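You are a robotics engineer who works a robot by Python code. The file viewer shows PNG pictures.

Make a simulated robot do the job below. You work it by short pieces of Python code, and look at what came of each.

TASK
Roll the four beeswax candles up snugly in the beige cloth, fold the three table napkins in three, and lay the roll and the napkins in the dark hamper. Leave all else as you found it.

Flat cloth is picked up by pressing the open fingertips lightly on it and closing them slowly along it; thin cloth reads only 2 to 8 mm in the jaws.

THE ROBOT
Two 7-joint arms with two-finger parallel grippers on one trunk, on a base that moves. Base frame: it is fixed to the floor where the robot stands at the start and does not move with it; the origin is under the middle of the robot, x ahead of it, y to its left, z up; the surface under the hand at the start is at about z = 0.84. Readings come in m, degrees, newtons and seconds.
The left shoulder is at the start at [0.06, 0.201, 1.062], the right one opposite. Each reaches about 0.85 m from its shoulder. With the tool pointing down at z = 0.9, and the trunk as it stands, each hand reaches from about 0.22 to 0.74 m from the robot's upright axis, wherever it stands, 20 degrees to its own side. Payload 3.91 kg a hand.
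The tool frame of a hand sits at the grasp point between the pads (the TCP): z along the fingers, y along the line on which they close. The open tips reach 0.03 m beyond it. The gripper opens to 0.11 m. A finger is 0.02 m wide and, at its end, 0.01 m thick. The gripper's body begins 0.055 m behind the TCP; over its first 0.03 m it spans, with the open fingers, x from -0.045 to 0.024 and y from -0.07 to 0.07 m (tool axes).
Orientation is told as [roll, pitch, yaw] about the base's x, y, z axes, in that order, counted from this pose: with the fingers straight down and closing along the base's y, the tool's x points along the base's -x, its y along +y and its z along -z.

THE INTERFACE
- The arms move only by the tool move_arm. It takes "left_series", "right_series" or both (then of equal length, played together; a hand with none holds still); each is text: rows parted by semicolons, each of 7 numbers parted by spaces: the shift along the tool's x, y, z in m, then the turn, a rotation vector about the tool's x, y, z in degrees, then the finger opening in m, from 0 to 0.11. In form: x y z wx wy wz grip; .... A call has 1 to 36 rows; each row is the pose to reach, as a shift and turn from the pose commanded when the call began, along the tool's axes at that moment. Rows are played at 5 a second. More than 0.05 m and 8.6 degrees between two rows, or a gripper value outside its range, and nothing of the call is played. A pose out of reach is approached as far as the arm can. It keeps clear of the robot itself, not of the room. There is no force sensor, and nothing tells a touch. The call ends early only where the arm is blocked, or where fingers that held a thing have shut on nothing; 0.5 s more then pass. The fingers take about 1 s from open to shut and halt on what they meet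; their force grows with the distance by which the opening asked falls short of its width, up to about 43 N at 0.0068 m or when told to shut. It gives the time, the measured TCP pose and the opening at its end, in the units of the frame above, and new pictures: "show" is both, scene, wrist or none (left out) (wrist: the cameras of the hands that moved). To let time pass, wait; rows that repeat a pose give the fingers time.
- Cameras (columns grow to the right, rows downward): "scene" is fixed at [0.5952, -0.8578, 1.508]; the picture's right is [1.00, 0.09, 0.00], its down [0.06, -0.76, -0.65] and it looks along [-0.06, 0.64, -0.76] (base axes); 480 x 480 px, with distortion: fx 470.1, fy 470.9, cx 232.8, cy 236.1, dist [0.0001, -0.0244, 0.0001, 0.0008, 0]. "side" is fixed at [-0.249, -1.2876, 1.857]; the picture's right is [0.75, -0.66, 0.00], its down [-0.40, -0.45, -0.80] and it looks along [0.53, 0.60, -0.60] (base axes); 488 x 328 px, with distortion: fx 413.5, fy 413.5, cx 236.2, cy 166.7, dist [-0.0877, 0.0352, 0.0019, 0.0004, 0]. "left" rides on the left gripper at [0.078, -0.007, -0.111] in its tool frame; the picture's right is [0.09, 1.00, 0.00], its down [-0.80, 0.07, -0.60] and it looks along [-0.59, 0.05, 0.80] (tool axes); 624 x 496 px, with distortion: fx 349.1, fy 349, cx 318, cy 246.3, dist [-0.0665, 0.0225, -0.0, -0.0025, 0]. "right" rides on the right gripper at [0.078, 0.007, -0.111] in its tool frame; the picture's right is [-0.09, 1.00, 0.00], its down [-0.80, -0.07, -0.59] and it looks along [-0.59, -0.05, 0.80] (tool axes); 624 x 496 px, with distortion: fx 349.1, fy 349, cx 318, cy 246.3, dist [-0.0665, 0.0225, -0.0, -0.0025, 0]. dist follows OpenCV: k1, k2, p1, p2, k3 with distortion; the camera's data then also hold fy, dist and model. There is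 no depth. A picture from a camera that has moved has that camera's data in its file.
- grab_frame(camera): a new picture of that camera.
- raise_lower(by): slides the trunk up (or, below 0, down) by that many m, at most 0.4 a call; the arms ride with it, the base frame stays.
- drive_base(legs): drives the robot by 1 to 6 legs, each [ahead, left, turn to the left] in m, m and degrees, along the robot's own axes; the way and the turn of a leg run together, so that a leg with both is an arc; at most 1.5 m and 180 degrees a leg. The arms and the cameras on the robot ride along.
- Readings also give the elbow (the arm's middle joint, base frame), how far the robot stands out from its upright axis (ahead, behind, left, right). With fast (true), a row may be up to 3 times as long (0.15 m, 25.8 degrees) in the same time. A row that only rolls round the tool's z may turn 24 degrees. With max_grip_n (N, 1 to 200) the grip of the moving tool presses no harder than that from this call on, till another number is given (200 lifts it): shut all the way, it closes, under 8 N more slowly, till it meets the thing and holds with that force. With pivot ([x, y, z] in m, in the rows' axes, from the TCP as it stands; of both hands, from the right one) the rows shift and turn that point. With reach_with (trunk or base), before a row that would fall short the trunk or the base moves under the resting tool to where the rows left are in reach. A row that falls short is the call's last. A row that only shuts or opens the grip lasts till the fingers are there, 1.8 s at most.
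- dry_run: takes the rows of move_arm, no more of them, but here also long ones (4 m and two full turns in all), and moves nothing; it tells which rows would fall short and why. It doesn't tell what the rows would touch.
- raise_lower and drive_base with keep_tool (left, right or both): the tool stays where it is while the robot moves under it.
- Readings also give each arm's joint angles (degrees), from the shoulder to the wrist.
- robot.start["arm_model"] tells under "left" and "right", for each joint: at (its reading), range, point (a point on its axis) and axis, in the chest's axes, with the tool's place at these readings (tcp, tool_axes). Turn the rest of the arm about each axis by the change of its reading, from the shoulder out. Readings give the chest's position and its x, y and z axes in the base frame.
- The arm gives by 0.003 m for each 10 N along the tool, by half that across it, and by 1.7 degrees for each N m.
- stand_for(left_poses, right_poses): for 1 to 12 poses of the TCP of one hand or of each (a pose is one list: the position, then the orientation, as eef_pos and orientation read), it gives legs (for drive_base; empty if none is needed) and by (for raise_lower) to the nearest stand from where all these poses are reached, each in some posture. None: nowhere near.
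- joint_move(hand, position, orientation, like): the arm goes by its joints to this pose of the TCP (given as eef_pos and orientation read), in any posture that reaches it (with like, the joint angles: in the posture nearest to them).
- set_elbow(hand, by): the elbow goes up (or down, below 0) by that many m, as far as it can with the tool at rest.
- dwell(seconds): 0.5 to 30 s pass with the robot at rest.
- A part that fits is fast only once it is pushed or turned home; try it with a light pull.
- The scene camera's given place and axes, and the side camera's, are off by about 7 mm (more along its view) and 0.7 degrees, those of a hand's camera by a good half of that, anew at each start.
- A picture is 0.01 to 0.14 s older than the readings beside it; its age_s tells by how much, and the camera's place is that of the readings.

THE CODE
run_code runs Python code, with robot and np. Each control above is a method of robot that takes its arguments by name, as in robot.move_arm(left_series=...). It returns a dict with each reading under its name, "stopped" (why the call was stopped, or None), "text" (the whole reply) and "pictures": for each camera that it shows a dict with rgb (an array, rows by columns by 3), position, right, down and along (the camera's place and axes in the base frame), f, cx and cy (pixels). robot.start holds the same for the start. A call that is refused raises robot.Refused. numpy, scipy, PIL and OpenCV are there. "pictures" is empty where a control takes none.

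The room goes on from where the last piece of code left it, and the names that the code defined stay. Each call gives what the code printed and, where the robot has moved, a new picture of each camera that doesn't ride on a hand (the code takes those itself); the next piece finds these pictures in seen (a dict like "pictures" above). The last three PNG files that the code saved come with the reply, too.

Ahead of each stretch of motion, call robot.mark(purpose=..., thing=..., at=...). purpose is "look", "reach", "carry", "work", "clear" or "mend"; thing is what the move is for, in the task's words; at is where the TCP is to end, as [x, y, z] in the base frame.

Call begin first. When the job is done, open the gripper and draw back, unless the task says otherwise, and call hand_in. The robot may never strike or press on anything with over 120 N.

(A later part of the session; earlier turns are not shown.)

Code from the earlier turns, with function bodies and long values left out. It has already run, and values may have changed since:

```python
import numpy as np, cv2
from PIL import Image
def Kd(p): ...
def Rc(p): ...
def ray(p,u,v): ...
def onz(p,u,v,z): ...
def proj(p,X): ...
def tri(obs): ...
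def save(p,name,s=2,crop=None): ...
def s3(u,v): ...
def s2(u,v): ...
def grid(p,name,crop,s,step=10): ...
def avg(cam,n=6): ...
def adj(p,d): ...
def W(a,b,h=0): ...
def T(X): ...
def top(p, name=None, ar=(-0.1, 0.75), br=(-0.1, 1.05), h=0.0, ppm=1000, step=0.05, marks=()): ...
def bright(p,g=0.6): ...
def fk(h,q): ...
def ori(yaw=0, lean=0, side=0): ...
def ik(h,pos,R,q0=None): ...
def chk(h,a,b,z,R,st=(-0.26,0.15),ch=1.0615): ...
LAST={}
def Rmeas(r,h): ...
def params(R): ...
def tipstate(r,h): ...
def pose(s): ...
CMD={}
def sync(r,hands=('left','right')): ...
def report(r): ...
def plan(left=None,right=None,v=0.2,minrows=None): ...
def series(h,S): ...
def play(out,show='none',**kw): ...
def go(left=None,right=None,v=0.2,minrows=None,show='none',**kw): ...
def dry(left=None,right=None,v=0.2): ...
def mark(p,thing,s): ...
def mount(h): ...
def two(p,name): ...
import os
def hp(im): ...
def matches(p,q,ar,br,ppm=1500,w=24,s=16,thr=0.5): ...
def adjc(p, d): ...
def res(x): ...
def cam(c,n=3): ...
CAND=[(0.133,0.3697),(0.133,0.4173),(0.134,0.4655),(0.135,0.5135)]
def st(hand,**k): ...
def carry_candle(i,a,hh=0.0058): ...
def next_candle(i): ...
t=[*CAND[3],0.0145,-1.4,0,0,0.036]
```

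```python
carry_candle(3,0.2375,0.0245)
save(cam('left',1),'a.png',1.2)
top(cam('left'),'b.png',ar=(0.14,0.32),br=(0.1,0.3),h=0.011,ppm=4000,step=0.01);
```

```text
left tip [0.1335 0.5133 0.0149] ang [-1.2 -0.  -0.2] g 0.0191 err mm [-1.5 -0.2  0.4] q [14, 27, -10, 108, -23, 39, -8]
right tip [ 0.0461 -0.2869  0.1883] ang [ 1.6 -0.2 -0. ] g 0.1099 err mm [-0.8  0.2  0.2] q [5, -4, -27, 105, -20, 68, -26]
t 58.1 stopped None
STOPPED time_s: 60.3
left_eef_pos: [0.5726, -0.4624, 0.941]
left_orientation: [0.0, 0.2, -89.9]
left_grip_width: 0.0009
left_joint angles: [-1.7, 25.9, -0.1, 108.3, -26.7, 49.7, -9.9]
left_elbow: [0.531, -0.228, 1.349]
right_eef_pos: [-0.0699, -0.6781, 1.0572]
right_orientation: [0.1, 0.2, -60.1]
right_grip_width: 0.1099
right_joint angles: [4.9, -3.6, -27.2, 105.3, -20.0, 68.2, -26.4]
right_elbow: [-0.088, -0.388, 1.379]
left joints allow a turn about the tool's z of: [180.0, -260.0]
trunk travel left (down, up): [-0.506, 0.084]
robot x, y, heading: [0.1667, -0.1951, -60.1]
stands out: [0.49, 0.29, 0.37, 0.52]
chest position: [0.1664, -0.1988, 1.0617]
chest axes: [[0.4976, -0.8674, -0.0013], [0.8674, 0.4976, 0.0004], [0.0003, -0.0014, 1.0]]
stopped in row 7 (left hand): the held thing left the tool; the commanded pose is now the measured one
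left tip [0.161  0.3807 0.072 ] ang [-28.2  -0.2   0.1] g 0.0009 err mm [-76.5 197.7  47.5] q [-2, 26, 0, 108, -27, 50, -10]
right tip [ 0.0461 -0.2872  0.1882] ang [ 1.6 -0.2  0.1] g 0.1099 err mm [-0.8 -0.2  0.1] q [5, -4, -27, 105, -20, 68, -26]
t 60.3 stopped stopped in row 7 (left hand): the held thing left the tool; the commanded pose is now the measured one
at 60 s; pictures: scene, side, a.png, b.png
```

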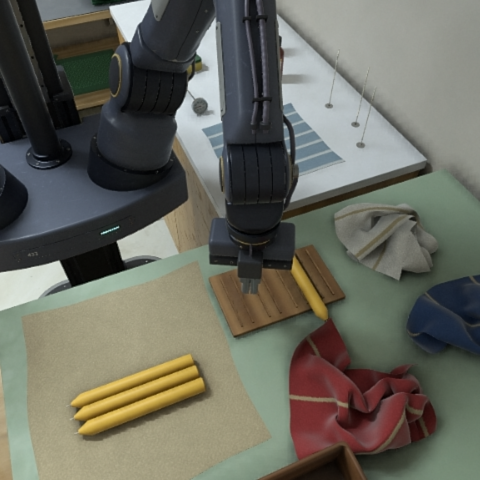

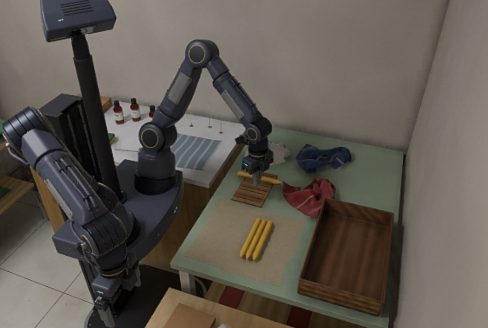

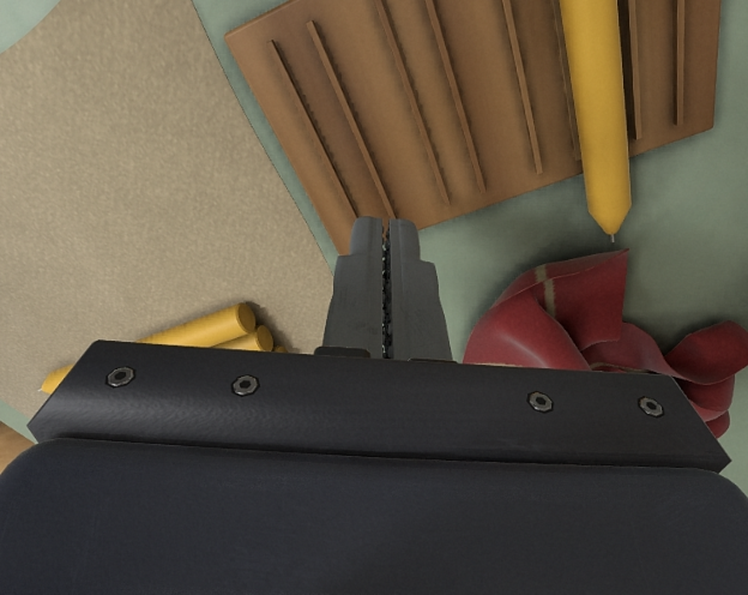

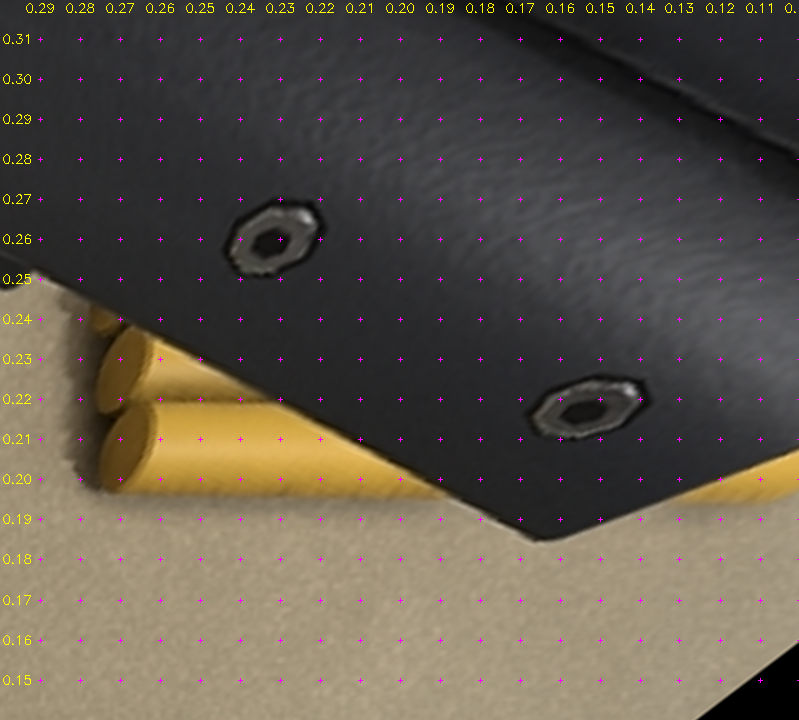

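```python
sync(LAST['r'],['left']); print(CMD['left'])
Lx=cam('left'); Sx=cam('scene')
top(Lx,'a.png',ar=(0.02,0.26),br=(0.36,0.56),h=0.019,ppm=4000,step=0.01);
top(Sx,'b.png',ar=(0.02,0.26),br=(0.36,0.56),h=0.019,ppm=4000,step=0.01);
grid(Sx,'c.png',(270,230,370,340),8)
```

```text
[  0.16102135   0.38071269   0.07200018 -28.21778205  -0.17623151
   0.0945647    0.        ]
at 60 s; pictures: a.png, b.png, c.png
```

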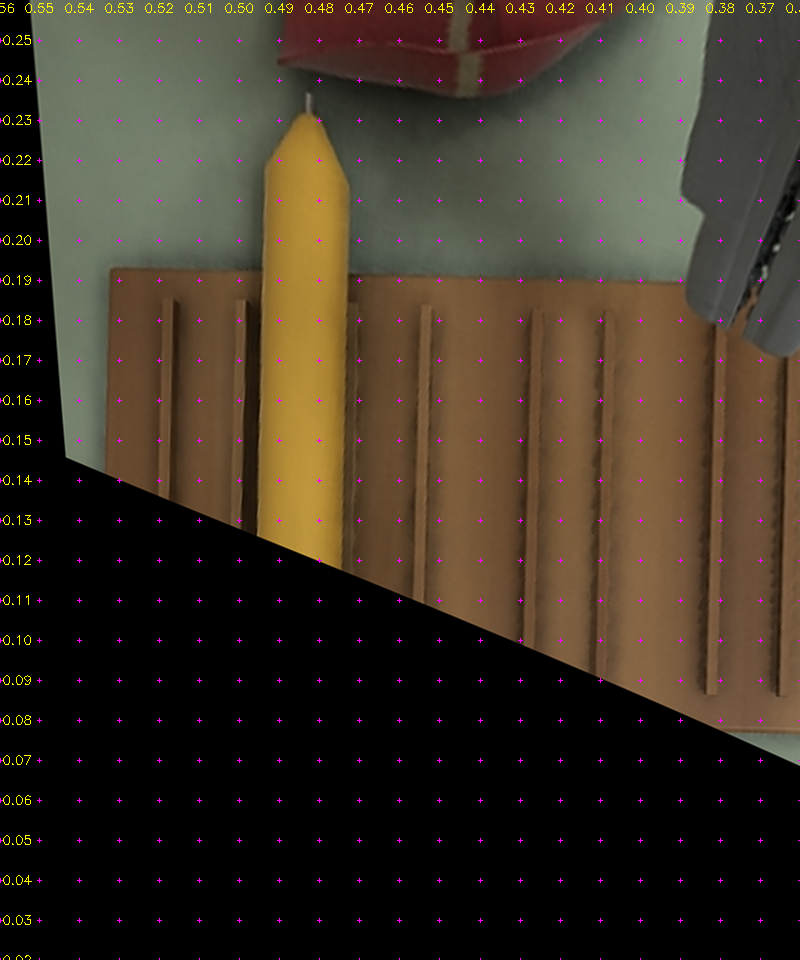

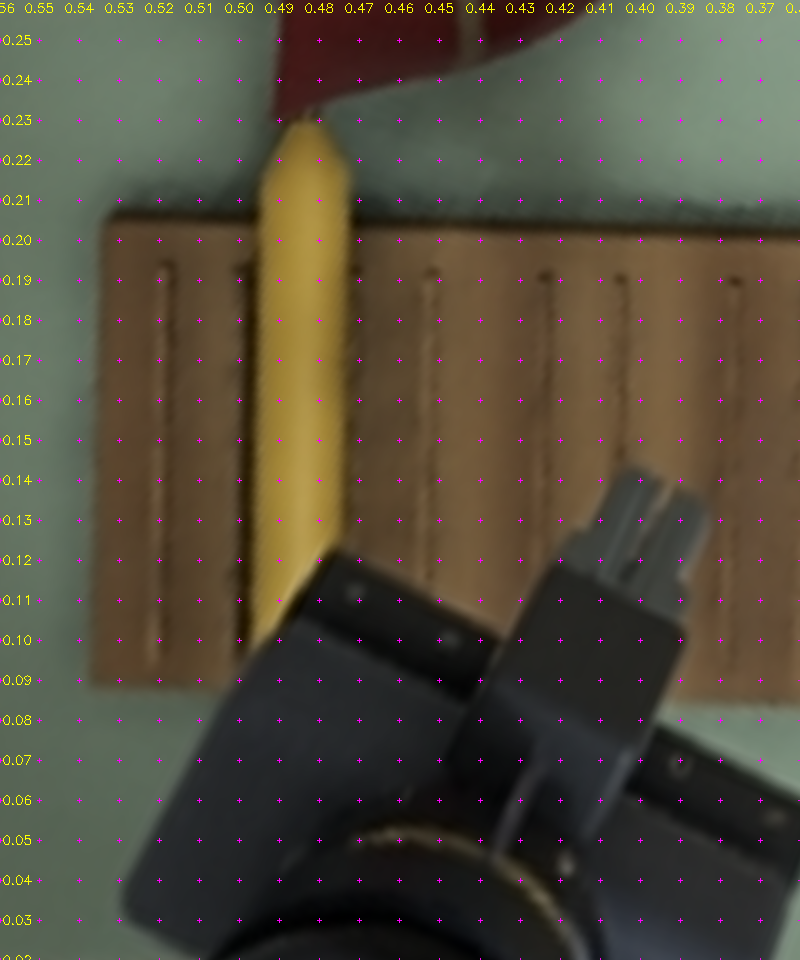

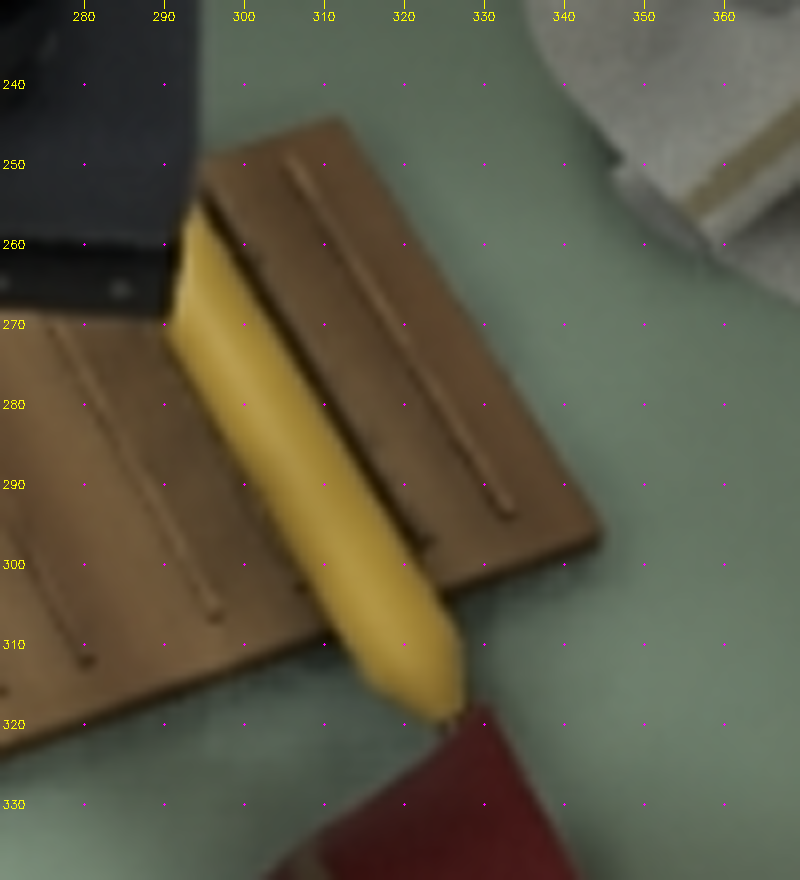

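```python
CAND[3]=(0.139,0.4845)
t=[*CAND[3],0.0123,-1.3,0,0,0.036]
mark('mend','beeswax candles',t)
go(left=[[*CAND[3],0.048,-1.3,0,0,0.036],t],v=[0.15,0.08])
r=go(left=[st('left',g=0)],max_grip_n=12)
assert 0.015<r['left_grip_width']<0.023
e=[0.2375,0.183,0.0225,-90.7,0,0,0]
mark('carry','beeswax candles',e)
go(left=[[*CAND[3],0.045,-1.3,0,0,0],[0.19,0.32,0.06,-50,0,0,0],[0.2375,0.183,0.045,-90.7,0,0,0],e],v=[0.08,0.15,0.15,0.03])
save(cam('left',1),'a.png',1.2)
top(cam('left'),'b.png',ar=(0.14,0.32),br=(0.1,0.3),h=0.011,ppm=4000,step=0.01);
```

```text
left tip [0.1383 0.4845 0.0126] ang [-1.2 -0.  -0.3] g 0.0347 err mm [-0.7 -0.   0.3] q [10, 28, -10, 110, -24, 38, -2]
right tip [ 0.046  -0.2869  0.1883] ang [ 1.7 -0.2  0.1] g 0.1099 err mm [-0.8  0.1  0.2] q [5, -4, -27, 105, -20, 68, -26]
t 62.2 stopped None
left tip [0.1386 0.4848 0.0125] ang [-1.2 -0.1  0. ] g 0.0191 err mm [-0.4  0.3  0.2] q [9, 28, -10, 110, -24, 38, -2]
right tip [ 0.0461 -0.287   0.1883] ang [ 1.6 -0.2  0.1] g 0.1099 err mm [-0.8  0.1  0.2] q [5, -4, -27, 105, -20, 68, -26]
t 63.9 stopped None
left tip [0.2378 0.1827 0.0227] ang [-90.5   0.2   0.1] g 0.0191 err mm [ 0.3 -0.3  0.2] q [-13, 54, 14, 86, -37, 56, -45]
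right tip [ 0.0462 -0.2877  0.188 ] ang [ 1.6 -0.2  0.1] g 0.1099 err mm [-0.7 -0.6 -0.1] q [5, -4, -27, 105, -20, 68, -26]
t 68.7 stopped None
at 69 s; pictures: scene, side, a.png, b.png
```

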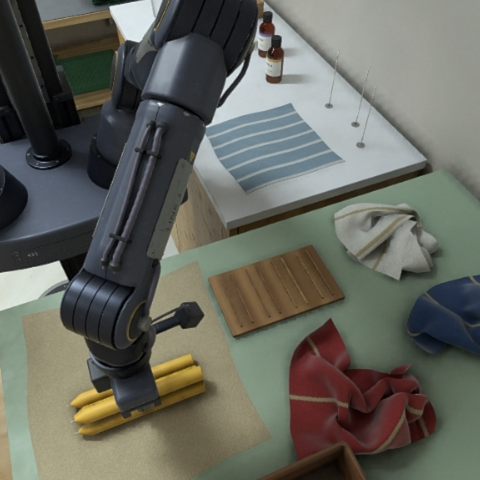

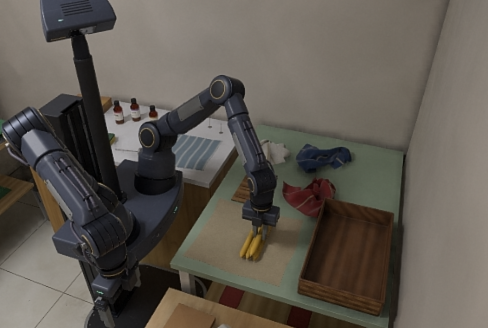

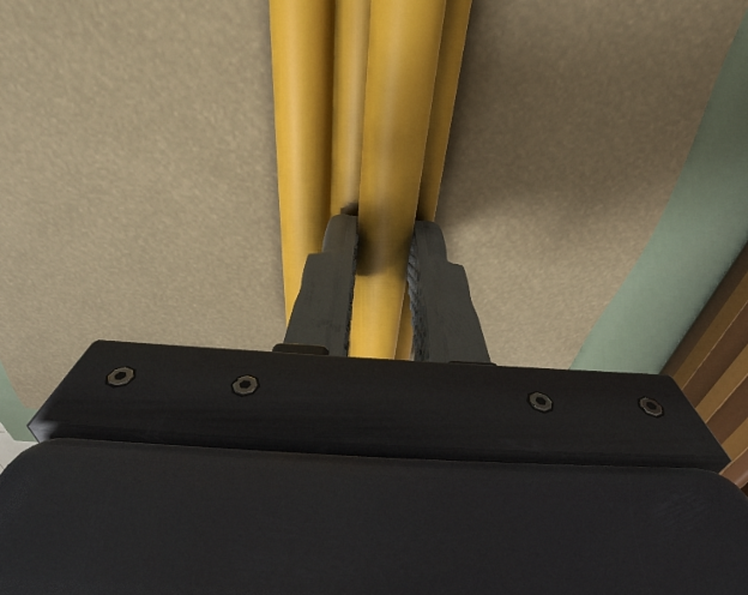

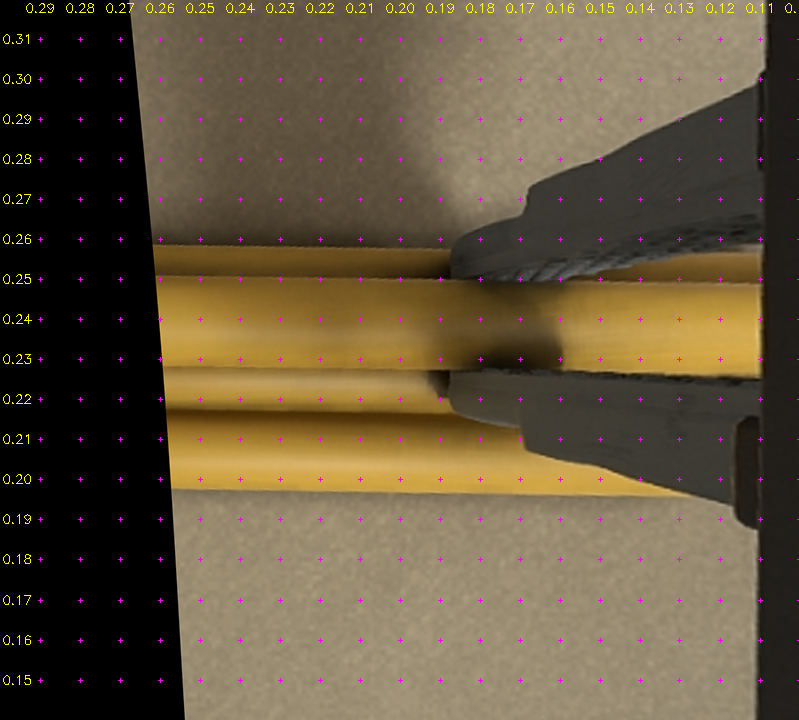

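```python
mark('clear','beeswax candles',st('left',h=0.06))
go(left=[st('left',g=0.03)],minrows=2,max_grip_n=200)
tl=[0.3315,0.263,0.012,-90.7,0,0,0.03]; tr=[0.3285,0.093,0.012,89.3,0,0,0.03]
Lw=[st('left',h=0.065),[0.29,0.25,0.08,-90.7,0,0,0.03],[0.3315,0.263,0.05,-90.7,0,0,0.03],tl]
Rw=[[0.09,-0.2,0.185,20,0,0,0.08],[0.23,0.0,0.13,65,0,0,0.04],[0.3285,0.093,0.05,89.3,0,0,0.03],tr]
dry(Lw,Rw)
mark('reach','beige cloth',tl)
go(Lw,Rw,v=[0.15,0.22,0.2,0.1])
save(cam('left',1),'a.png',1.2); save(cam('right',1),'b.png',1.2)
```

```text
left tip [0.237  0.1823 0.0232] ang [-90.5   0.1   0.1] g 0.0299 err mm [-0.5 -0.7  0.7] q [-14, 54, 14, 86, -37, 56, -45]
right tip [ 0.0462 -0.2877  0.188 ] ang [ 1.6 -0.2  0.1] g 0.1099 err mm [-0.7 -0.6 -0.1] q [5, -4, -27, 105, -20, 68, -26]
t 70.1 stopped None
14 rows: every row is in reach
left tip [0.3314 0.2632 0.0123] ang [-90.5   0.1   0.1] g 0.0299 err mm [-0.1  0.2  0.3] q [-4, 60, 13, 66, -35, 64, -62]
right tip [0.327  0.0934 0.0132] ang [89.1 -0.  -0.2] g 0.0299 err mm [-1.5  0.4  1.2] q [-13, 60, 2, 66, -25, 61, -60]
t 74.5 stopped None
at 75 s; pictures: scene, side, a.png, b.png
```

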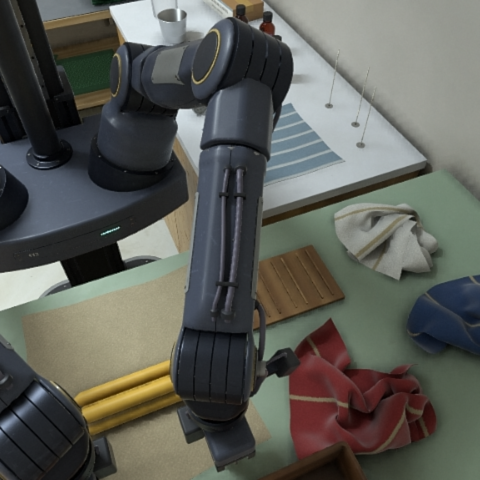

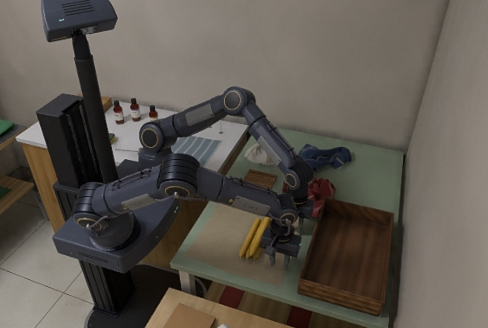

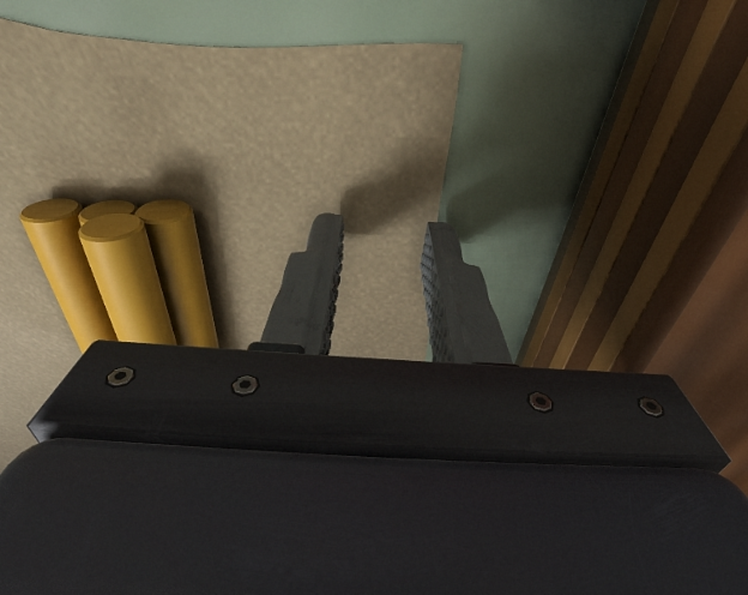

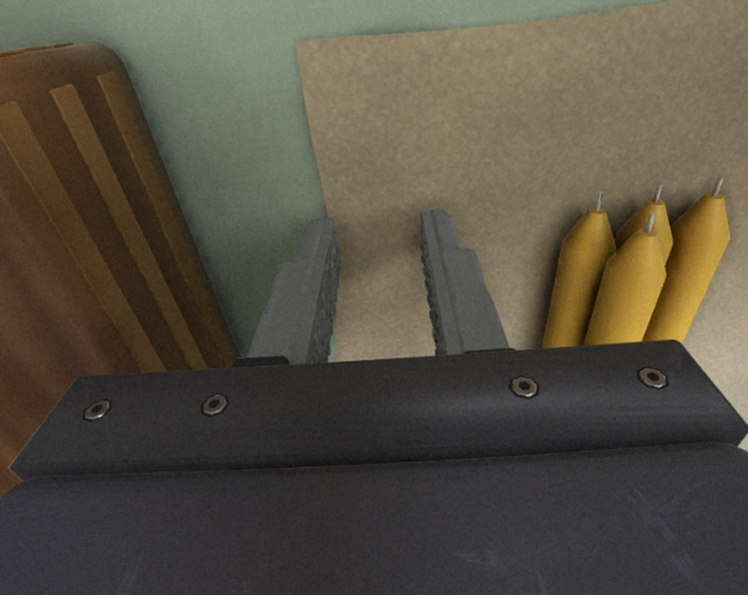

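```python
def pair(name,ar,br,h=0.0,ppm=3000,step=0.01,cams=('left','right'),brs=None):
    ims=[]
    for i,c in enumerate(cams):
        top(cam(c,2),'t.png',ar,brs[i] if brs else br,h,ppm,step); ims.append(np.array(Image.open('t.png')))
    os.remove('t.png'); Image.fromarray(np.hstack(ims)).save(name)
def wrists(name,s=1.1,crop=(0,0,624,330)):
    a=np.hstack([avg(c,2)['rgb'][crop[1]:crop[3],crop[0]:crop[2]] for c in ('left','right')])
    Image.fromarray(cv2.resize(a,None,fx=s,fy=s,interpolation=cv2.INTER_CUBIC)).save(name)
pair('a.png',(0.26,0.40),None,brs=[(0.18,0.35),(0.01,0.18)],step=0.02)
mark('reach','beige cloth',st('left',h=0))
go([st('left',h=-0.001)],[st('right',a=0.3275,h=-0.0015)],v=0.03)
wrists('b.png')
```

```text
left tip [0.3313 0.2629 0.0021] ang [-90.5   0.2   0.1] g 0.0299 err mm [-0.2 -0.1  3.1] q [-4, 61, 13, 66, -36, 62, -62]
right tip [0.3258 0.0932 0.0018] ang [89.1  0.1 -0.2] g 0.0299 err mm [-1.7  0.2  3.3] q [-13, 61, 2, 67, -25, 59, -59]
t 75.4 stopped None
at 75 s; pictures: scene, side, a.png, b.png
```

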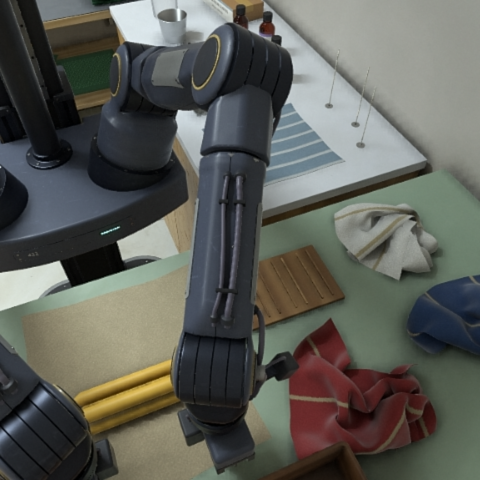

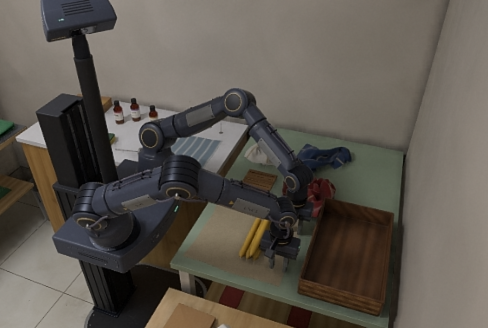

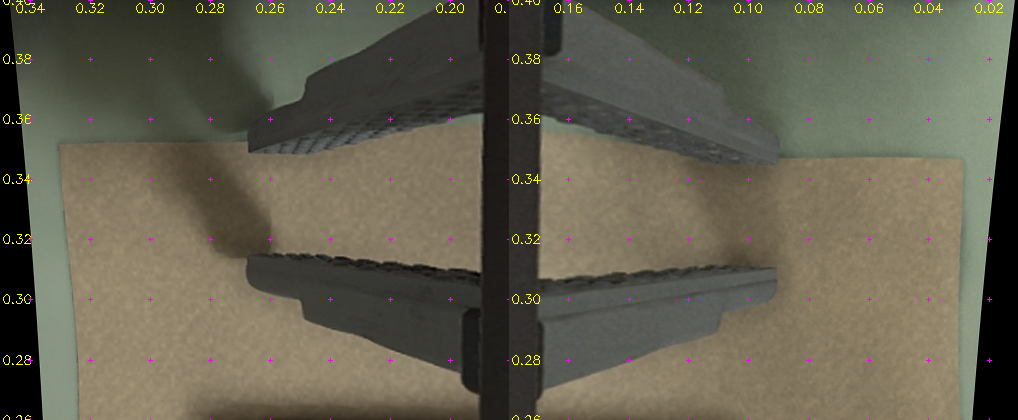

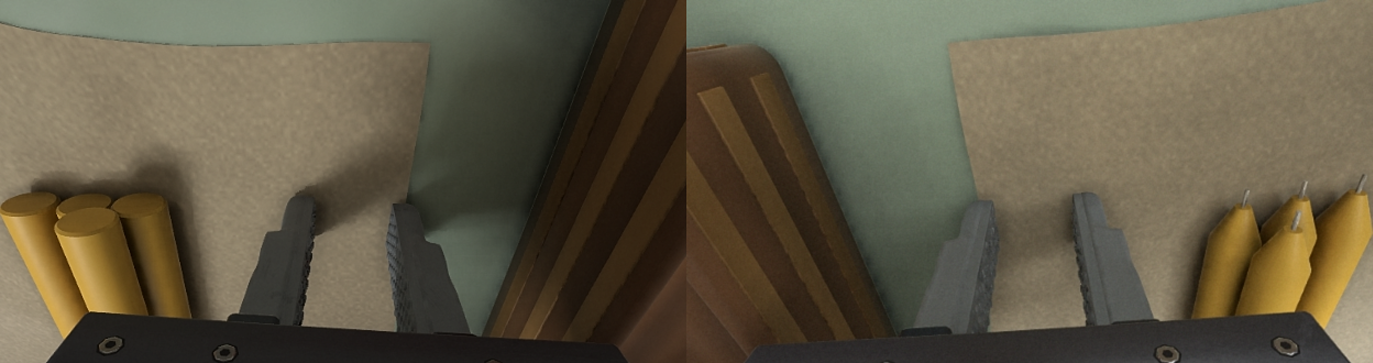

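```python
def pinch(hands,shift,hp=0.0003,n=5):
    # close slowly while the hand slides by shift (a,b)
    out={}
    for hd in hands:
        s0=CMD[hd].copy(); sh=np.array(shift[hd] if isinstance(shift,dict) else shift,float); rows=[]
        gs=list(np.linspace(s0[6],0.0,n+1)[1:])
        for k,g in enumerate(gs):
            s=s0.copy(); s[:2]+=sh*(k+1)/n; s[6]=g
            if hp is not None: s[2]=hp[hd] if isinstance(hp,dict) else hp
            rows.append(s)
        rows+= [rows[-1].copy()]
        out[hd]=np.array(rows)
    return play(out)
mark('work','beige cloth',st('left',a=0.318))
pinch(['left','right'],(-0.0135,0))
wrists('b.png')
```

```text
left tip [0.3188 0.2625 0.0022] ang [-90.6   0.3  -0.1] g 0.0007 err mm [ 0.8 -0.5  1.9] q [-4, 60, 13, 70, -36, 60, -61]
right tip [0.3121 0.0939 0.0021] ang [89.4  0.3  0.2] g 0.0016 err mm [-1.9  0.9  1.8] q [-13, 59, 2, 71, -26, 57, -58]
t 76.8 stopped None
at 77 s; pictures: scene, side, b.png
```

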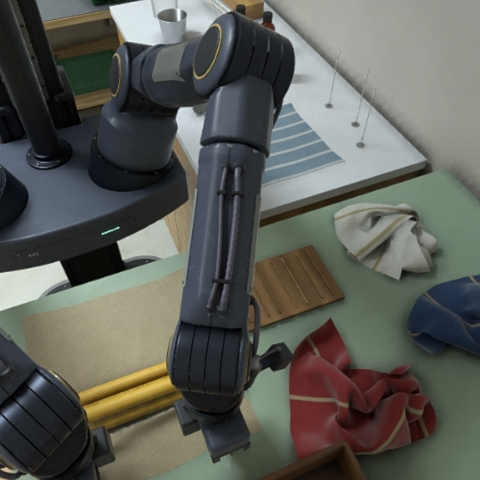

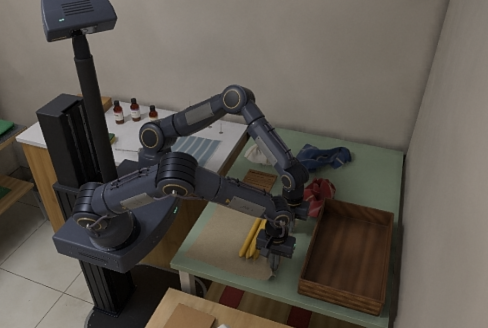

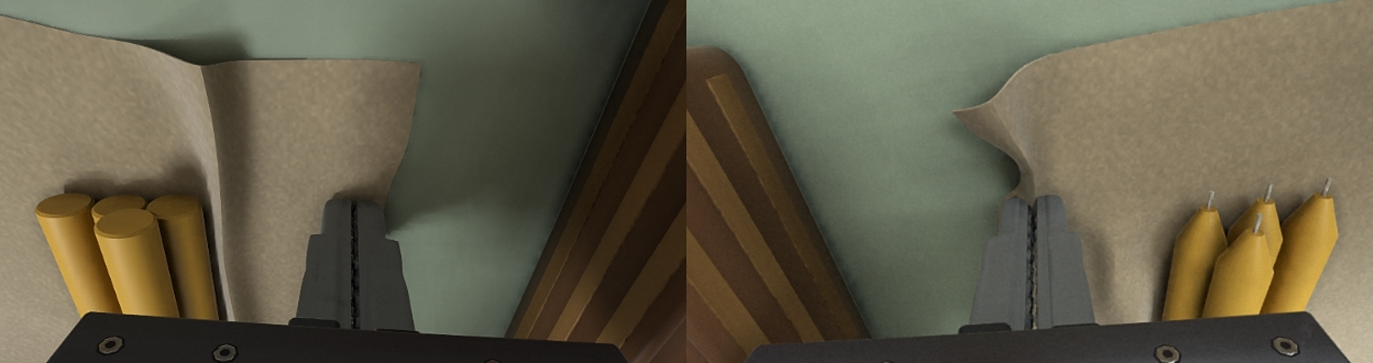

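```python
pair('a.png',(0.18,0.38),None,brs=[(0.18,0.35),(0.01,0.18)],step=0.01,ppm=3600)
grid(cam('left'),'b.png',(130,20,430,300),4,step=20)
grid(cam('right'),'c.png',(190,20,490,300),4,step=20)
```

```text
at 77 s; pictures: a.png, b.png, c.png
```

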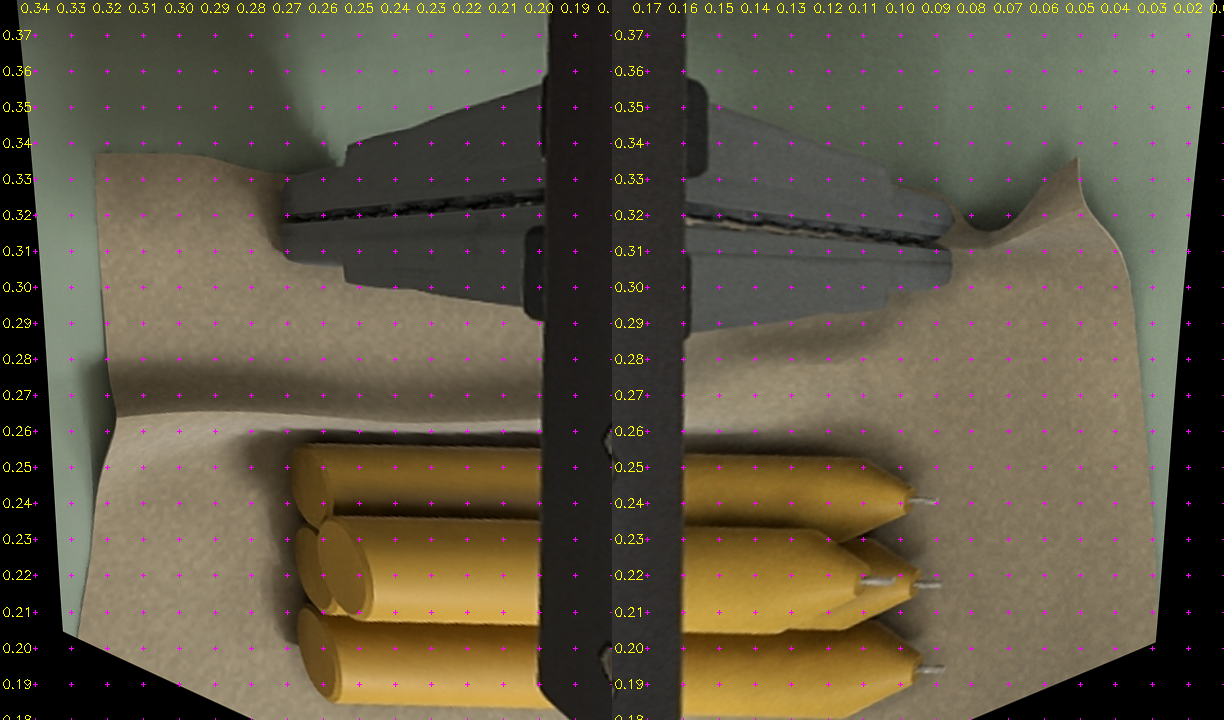

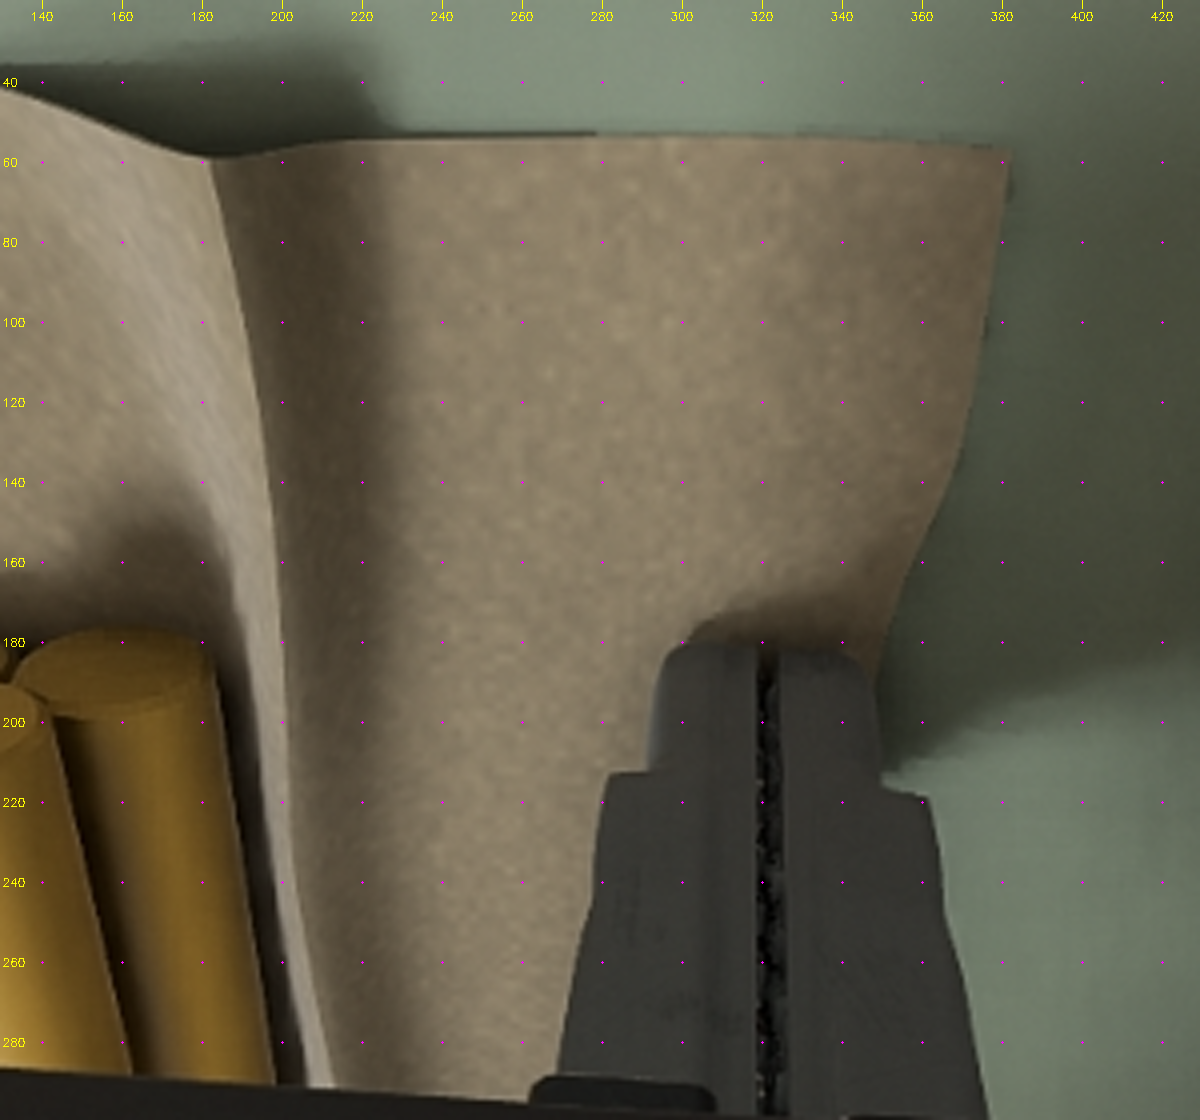

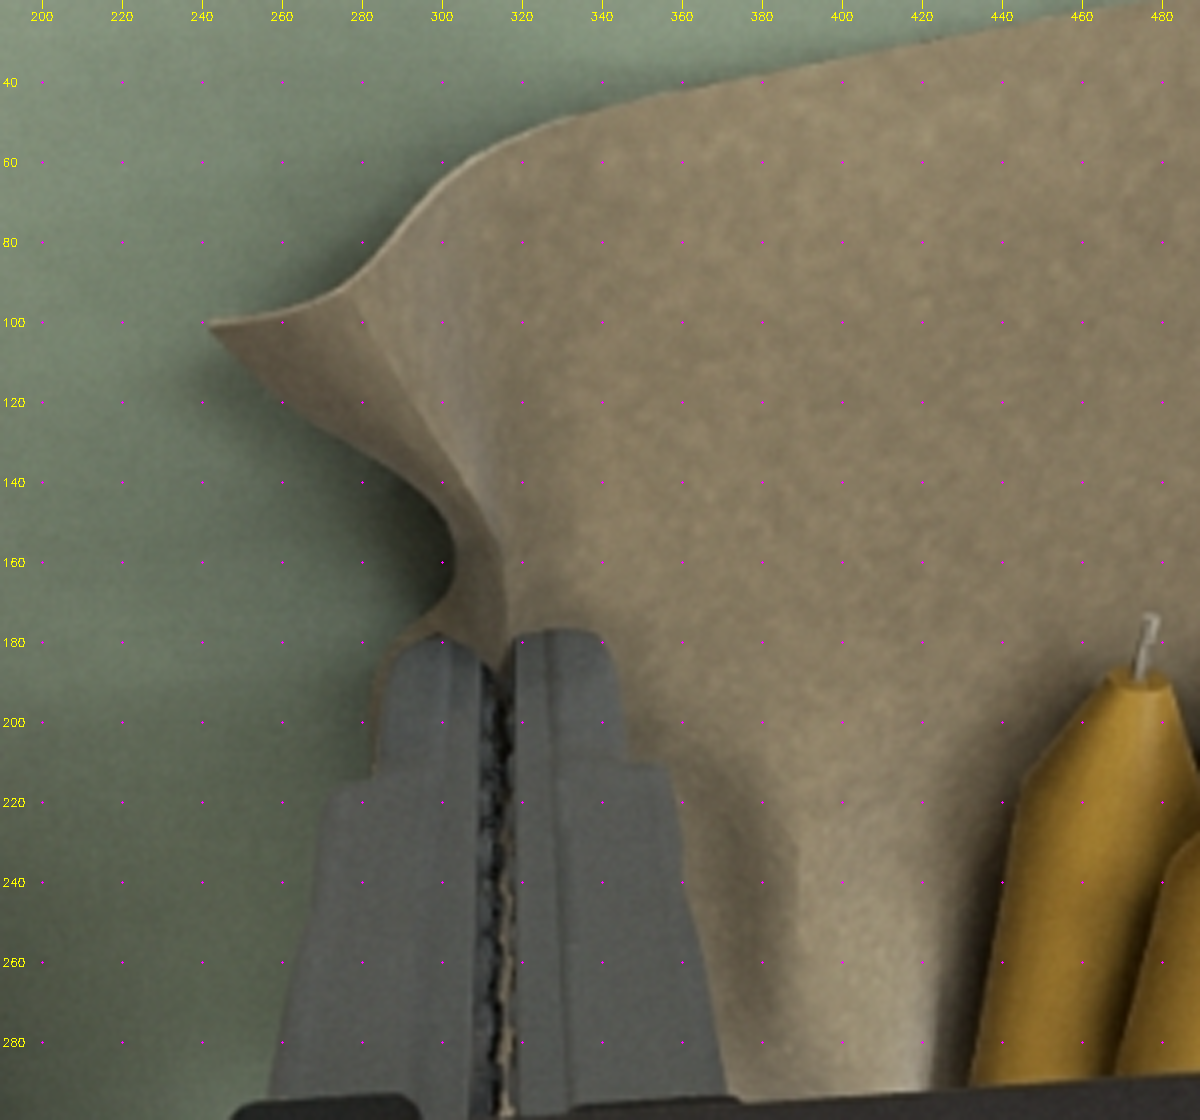

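```python
mark('mend','beige cloth',st('left',a=0.308,h=0))
go([st('left',h=0.009),st('left',a=0.3075,h=0.012,g=0.038),st('left',a=0.3075,h=-0.001,g=0.038)],v=0.05,minrows=[1,2,2])
wrists('a.png')
pinch(['left'],(0.011,0),hp=-0.001,n=7)
wrists('b.png')
```

```text
left tip [0.3076 0.2635 0.0021] ang [-90.5   0.2  -0.1] g 0.0384 err mm [0.1 0.5 3.1] q [-3, 58, 14, 73, -37, 59, -59]
right tip [0.3119 0.0931 0.0021] ang [89.4  0.3 -0. ] g 0.0016 err mm [-2.1  0.1  1.8] q [-13, 59, 2, 71, -26, 57, -58]
t 78.1 stopped None
left tip [0.3187 0.2626 0.0022] ang [-90.5  -0.1  -0.1] g 0.0018 err mm [ 0.2 -0.4  3.2] q [-3, 60, 14, 69, -37, 61, -60]
right tip [0.3121 0.0933 0.0021] ang [89.4  0.3  0.1] g 0.0016 err mm [-1.9  0.3  1.8] q [-13, 59, 2, 71, -26, 57, -58]
t 80.0 stopped None
at 80 s; pictures: scene, side, a.png, b.png
```

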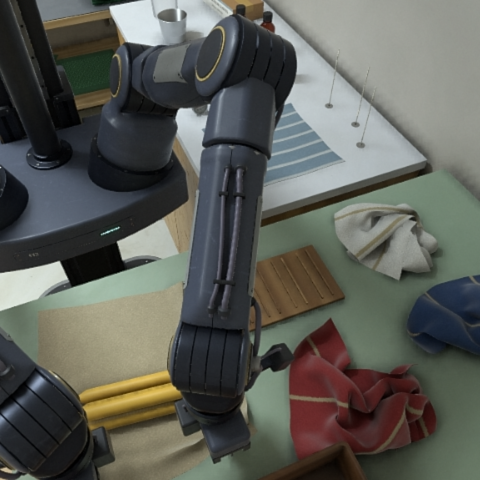

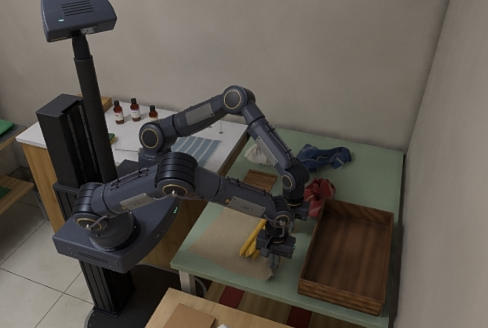

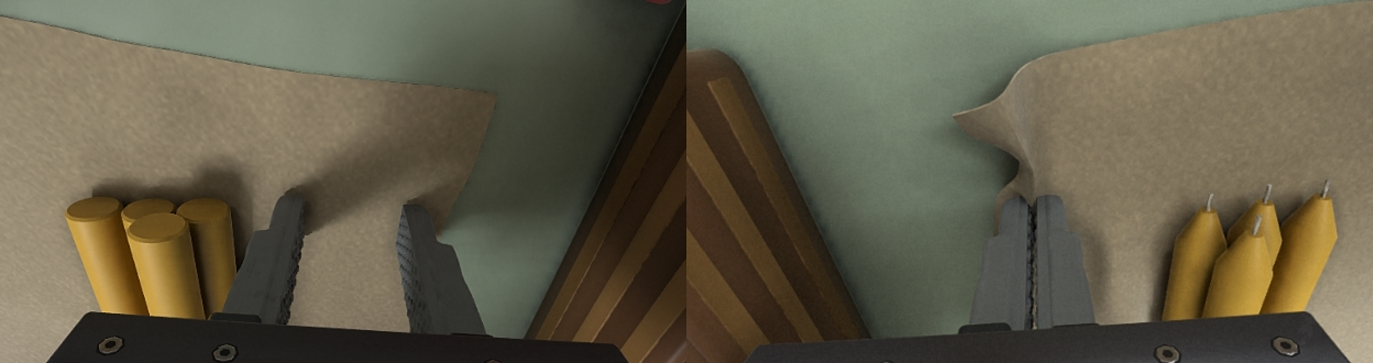

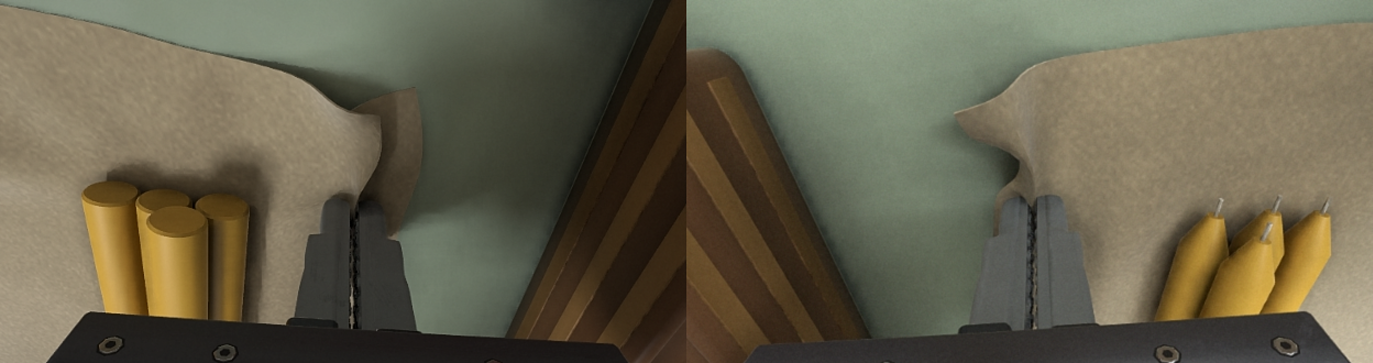

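```python
pair('a.png',(0.18,0.38),None,h=0.011,brs=[(0.18,0.35),(0.01,0.18)],step=0.01,ppm=3600)
top(cam('scene'),'b.png',ar=(-0.02,0.4),br=(-0.02,0.42),h=0.0,ppm=2200,step=0.02);
top(cam('side'),'c.png',ar=(-0.02,0.4),br=(-0.02,0.42),h=0.0,ppm=2200,step=0.02);
```

```text
at 80 s; pictures: a.png, b.png, c.png
```

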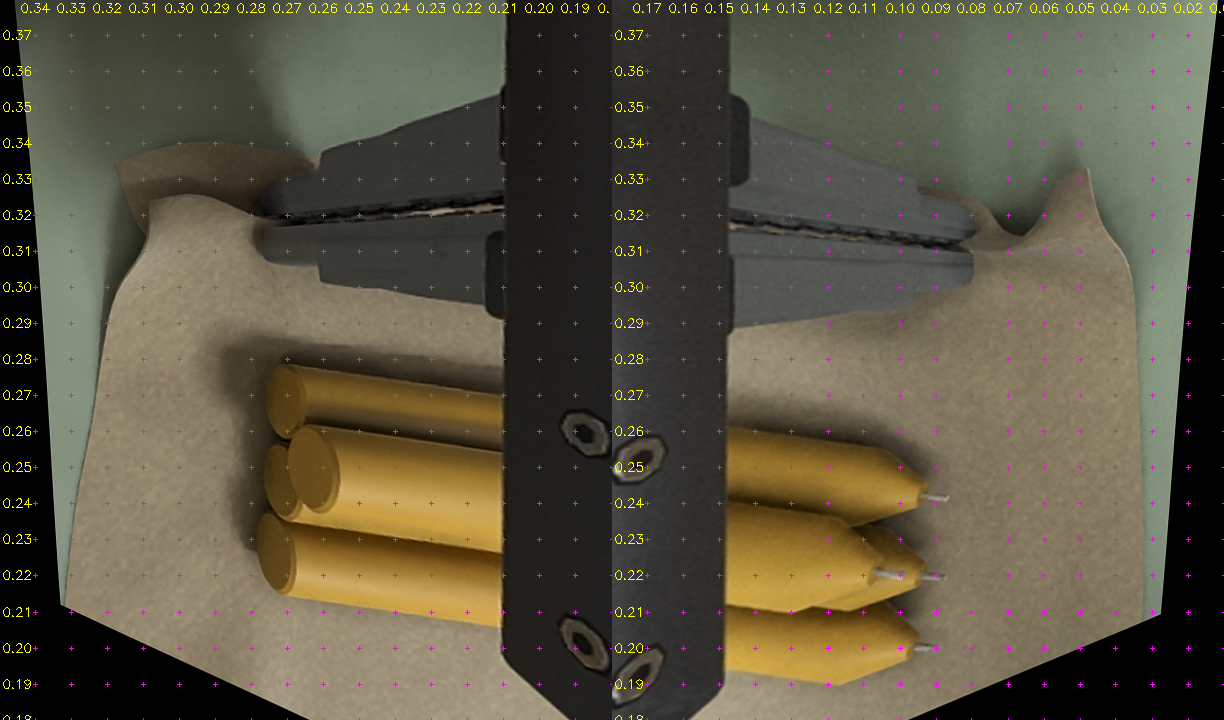

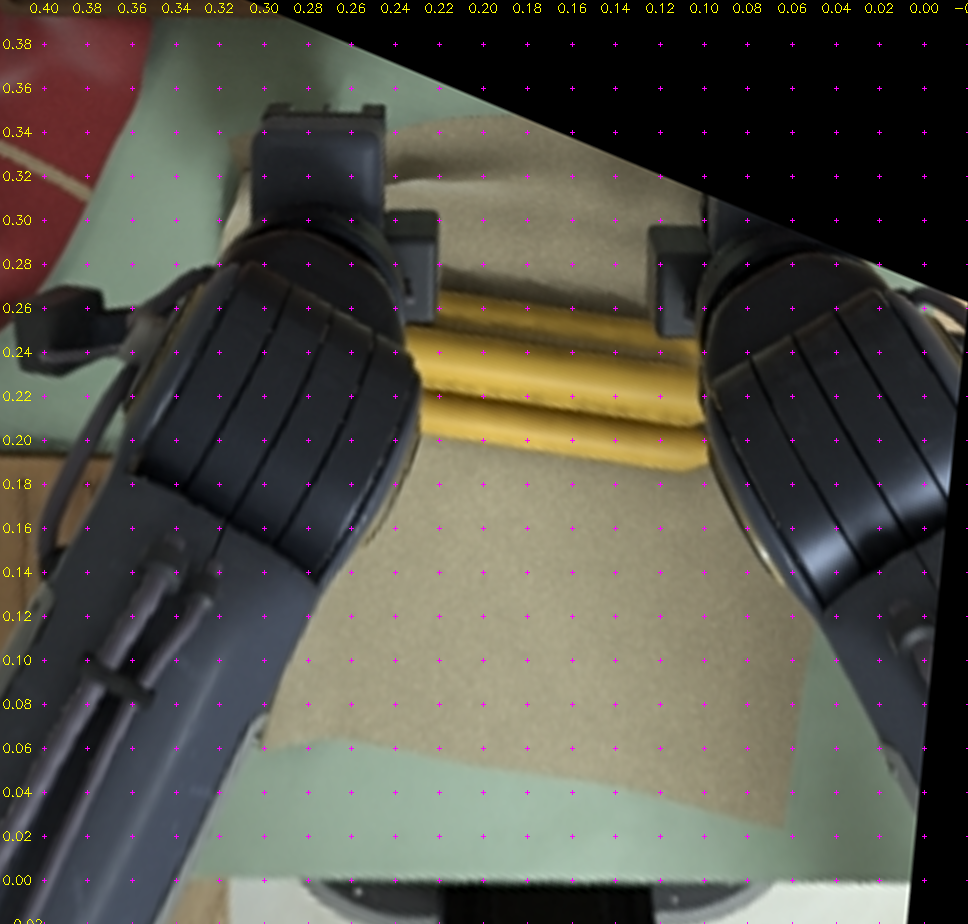

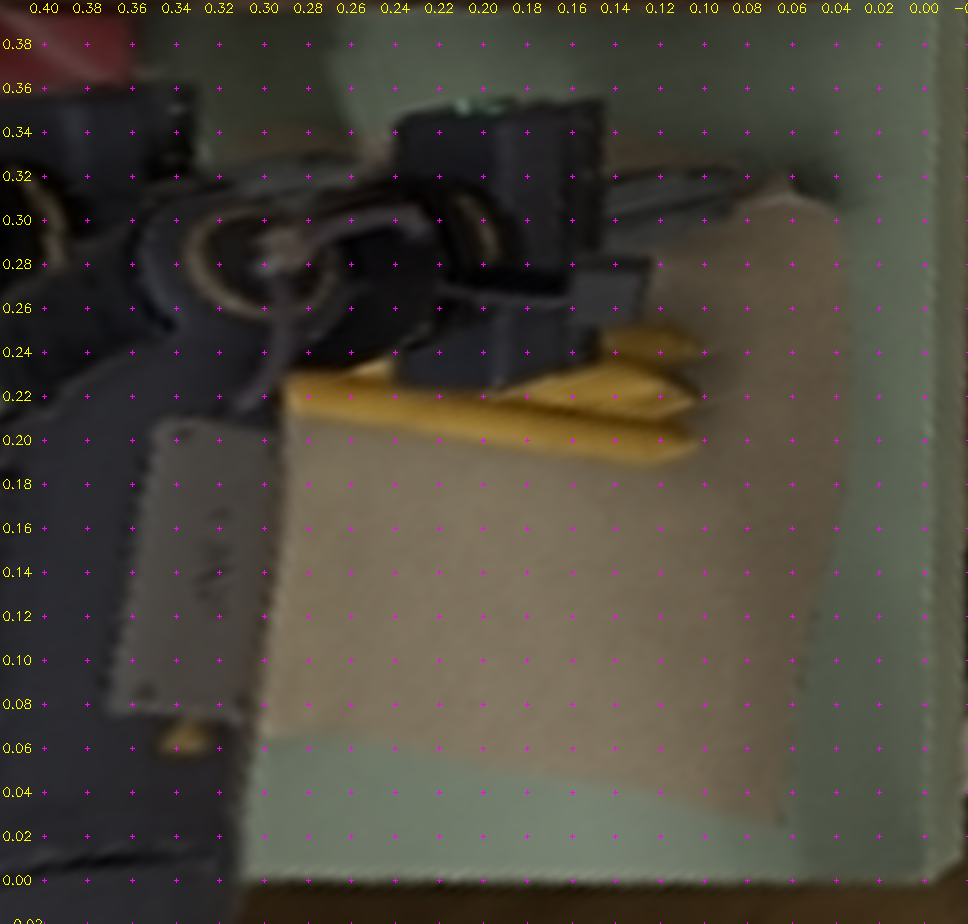

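```python
U=np.array([np.cos(np.radians(8.2)),-np.sin(np.radians(8.2))]); V=np.array([-U[1],U[0]]); F0=np.array([0.2683,0.271])
def S(u,v,h,yaw,lean,g=0,side=0): return [*(F0+u*U+v*V),h,yaw,lean,side,g]
Lw=[S(0.046,-0.002,0.018,-91,0),S(0.034,-0.002,0.034,-93,0),S(0.012,-0.002,0.044,-95,8),S(0.001,-0.002,0.0445,-96,20)]
Rw=[S(0.062,-0.169,0.024,89,0),S(0.047,-0.169,0.045,87,0),S(0.011,-0.169,0.059,85,12),S(-0.018,-0.169,0.048,84,30)]
dry(Lw,Rw)
mark('work','beige cloth',Lw[-1])
go(Lw,Rw,v=0.07)
wrists('b.png')
grid(cam('side'),'a.png',(200,170,320,290),8); grid(cam('scene'),'c.png',(0,300,300,480),4,step=20)
```

```text
7 rows: every row is in reach
left tip [0.2693 0.2696 0.0449] ang [-96.   20.1  -0.2] g 0.0018 err mm [0.3 0.7 0.4] q [-10, 40, 6, 102, -54, 33, -41]
right tip [0.2243 0.1072 0.0495] ang [84.2 29.7 -0.2] g 0.0014 err mm [-2.1  0.9  1.5] q [-52, 44, -33, 116, -53, 12, -6]
t 82.6 stopped None
at 83 s; pictures: scene, side, b.png, a.png, c.png
```

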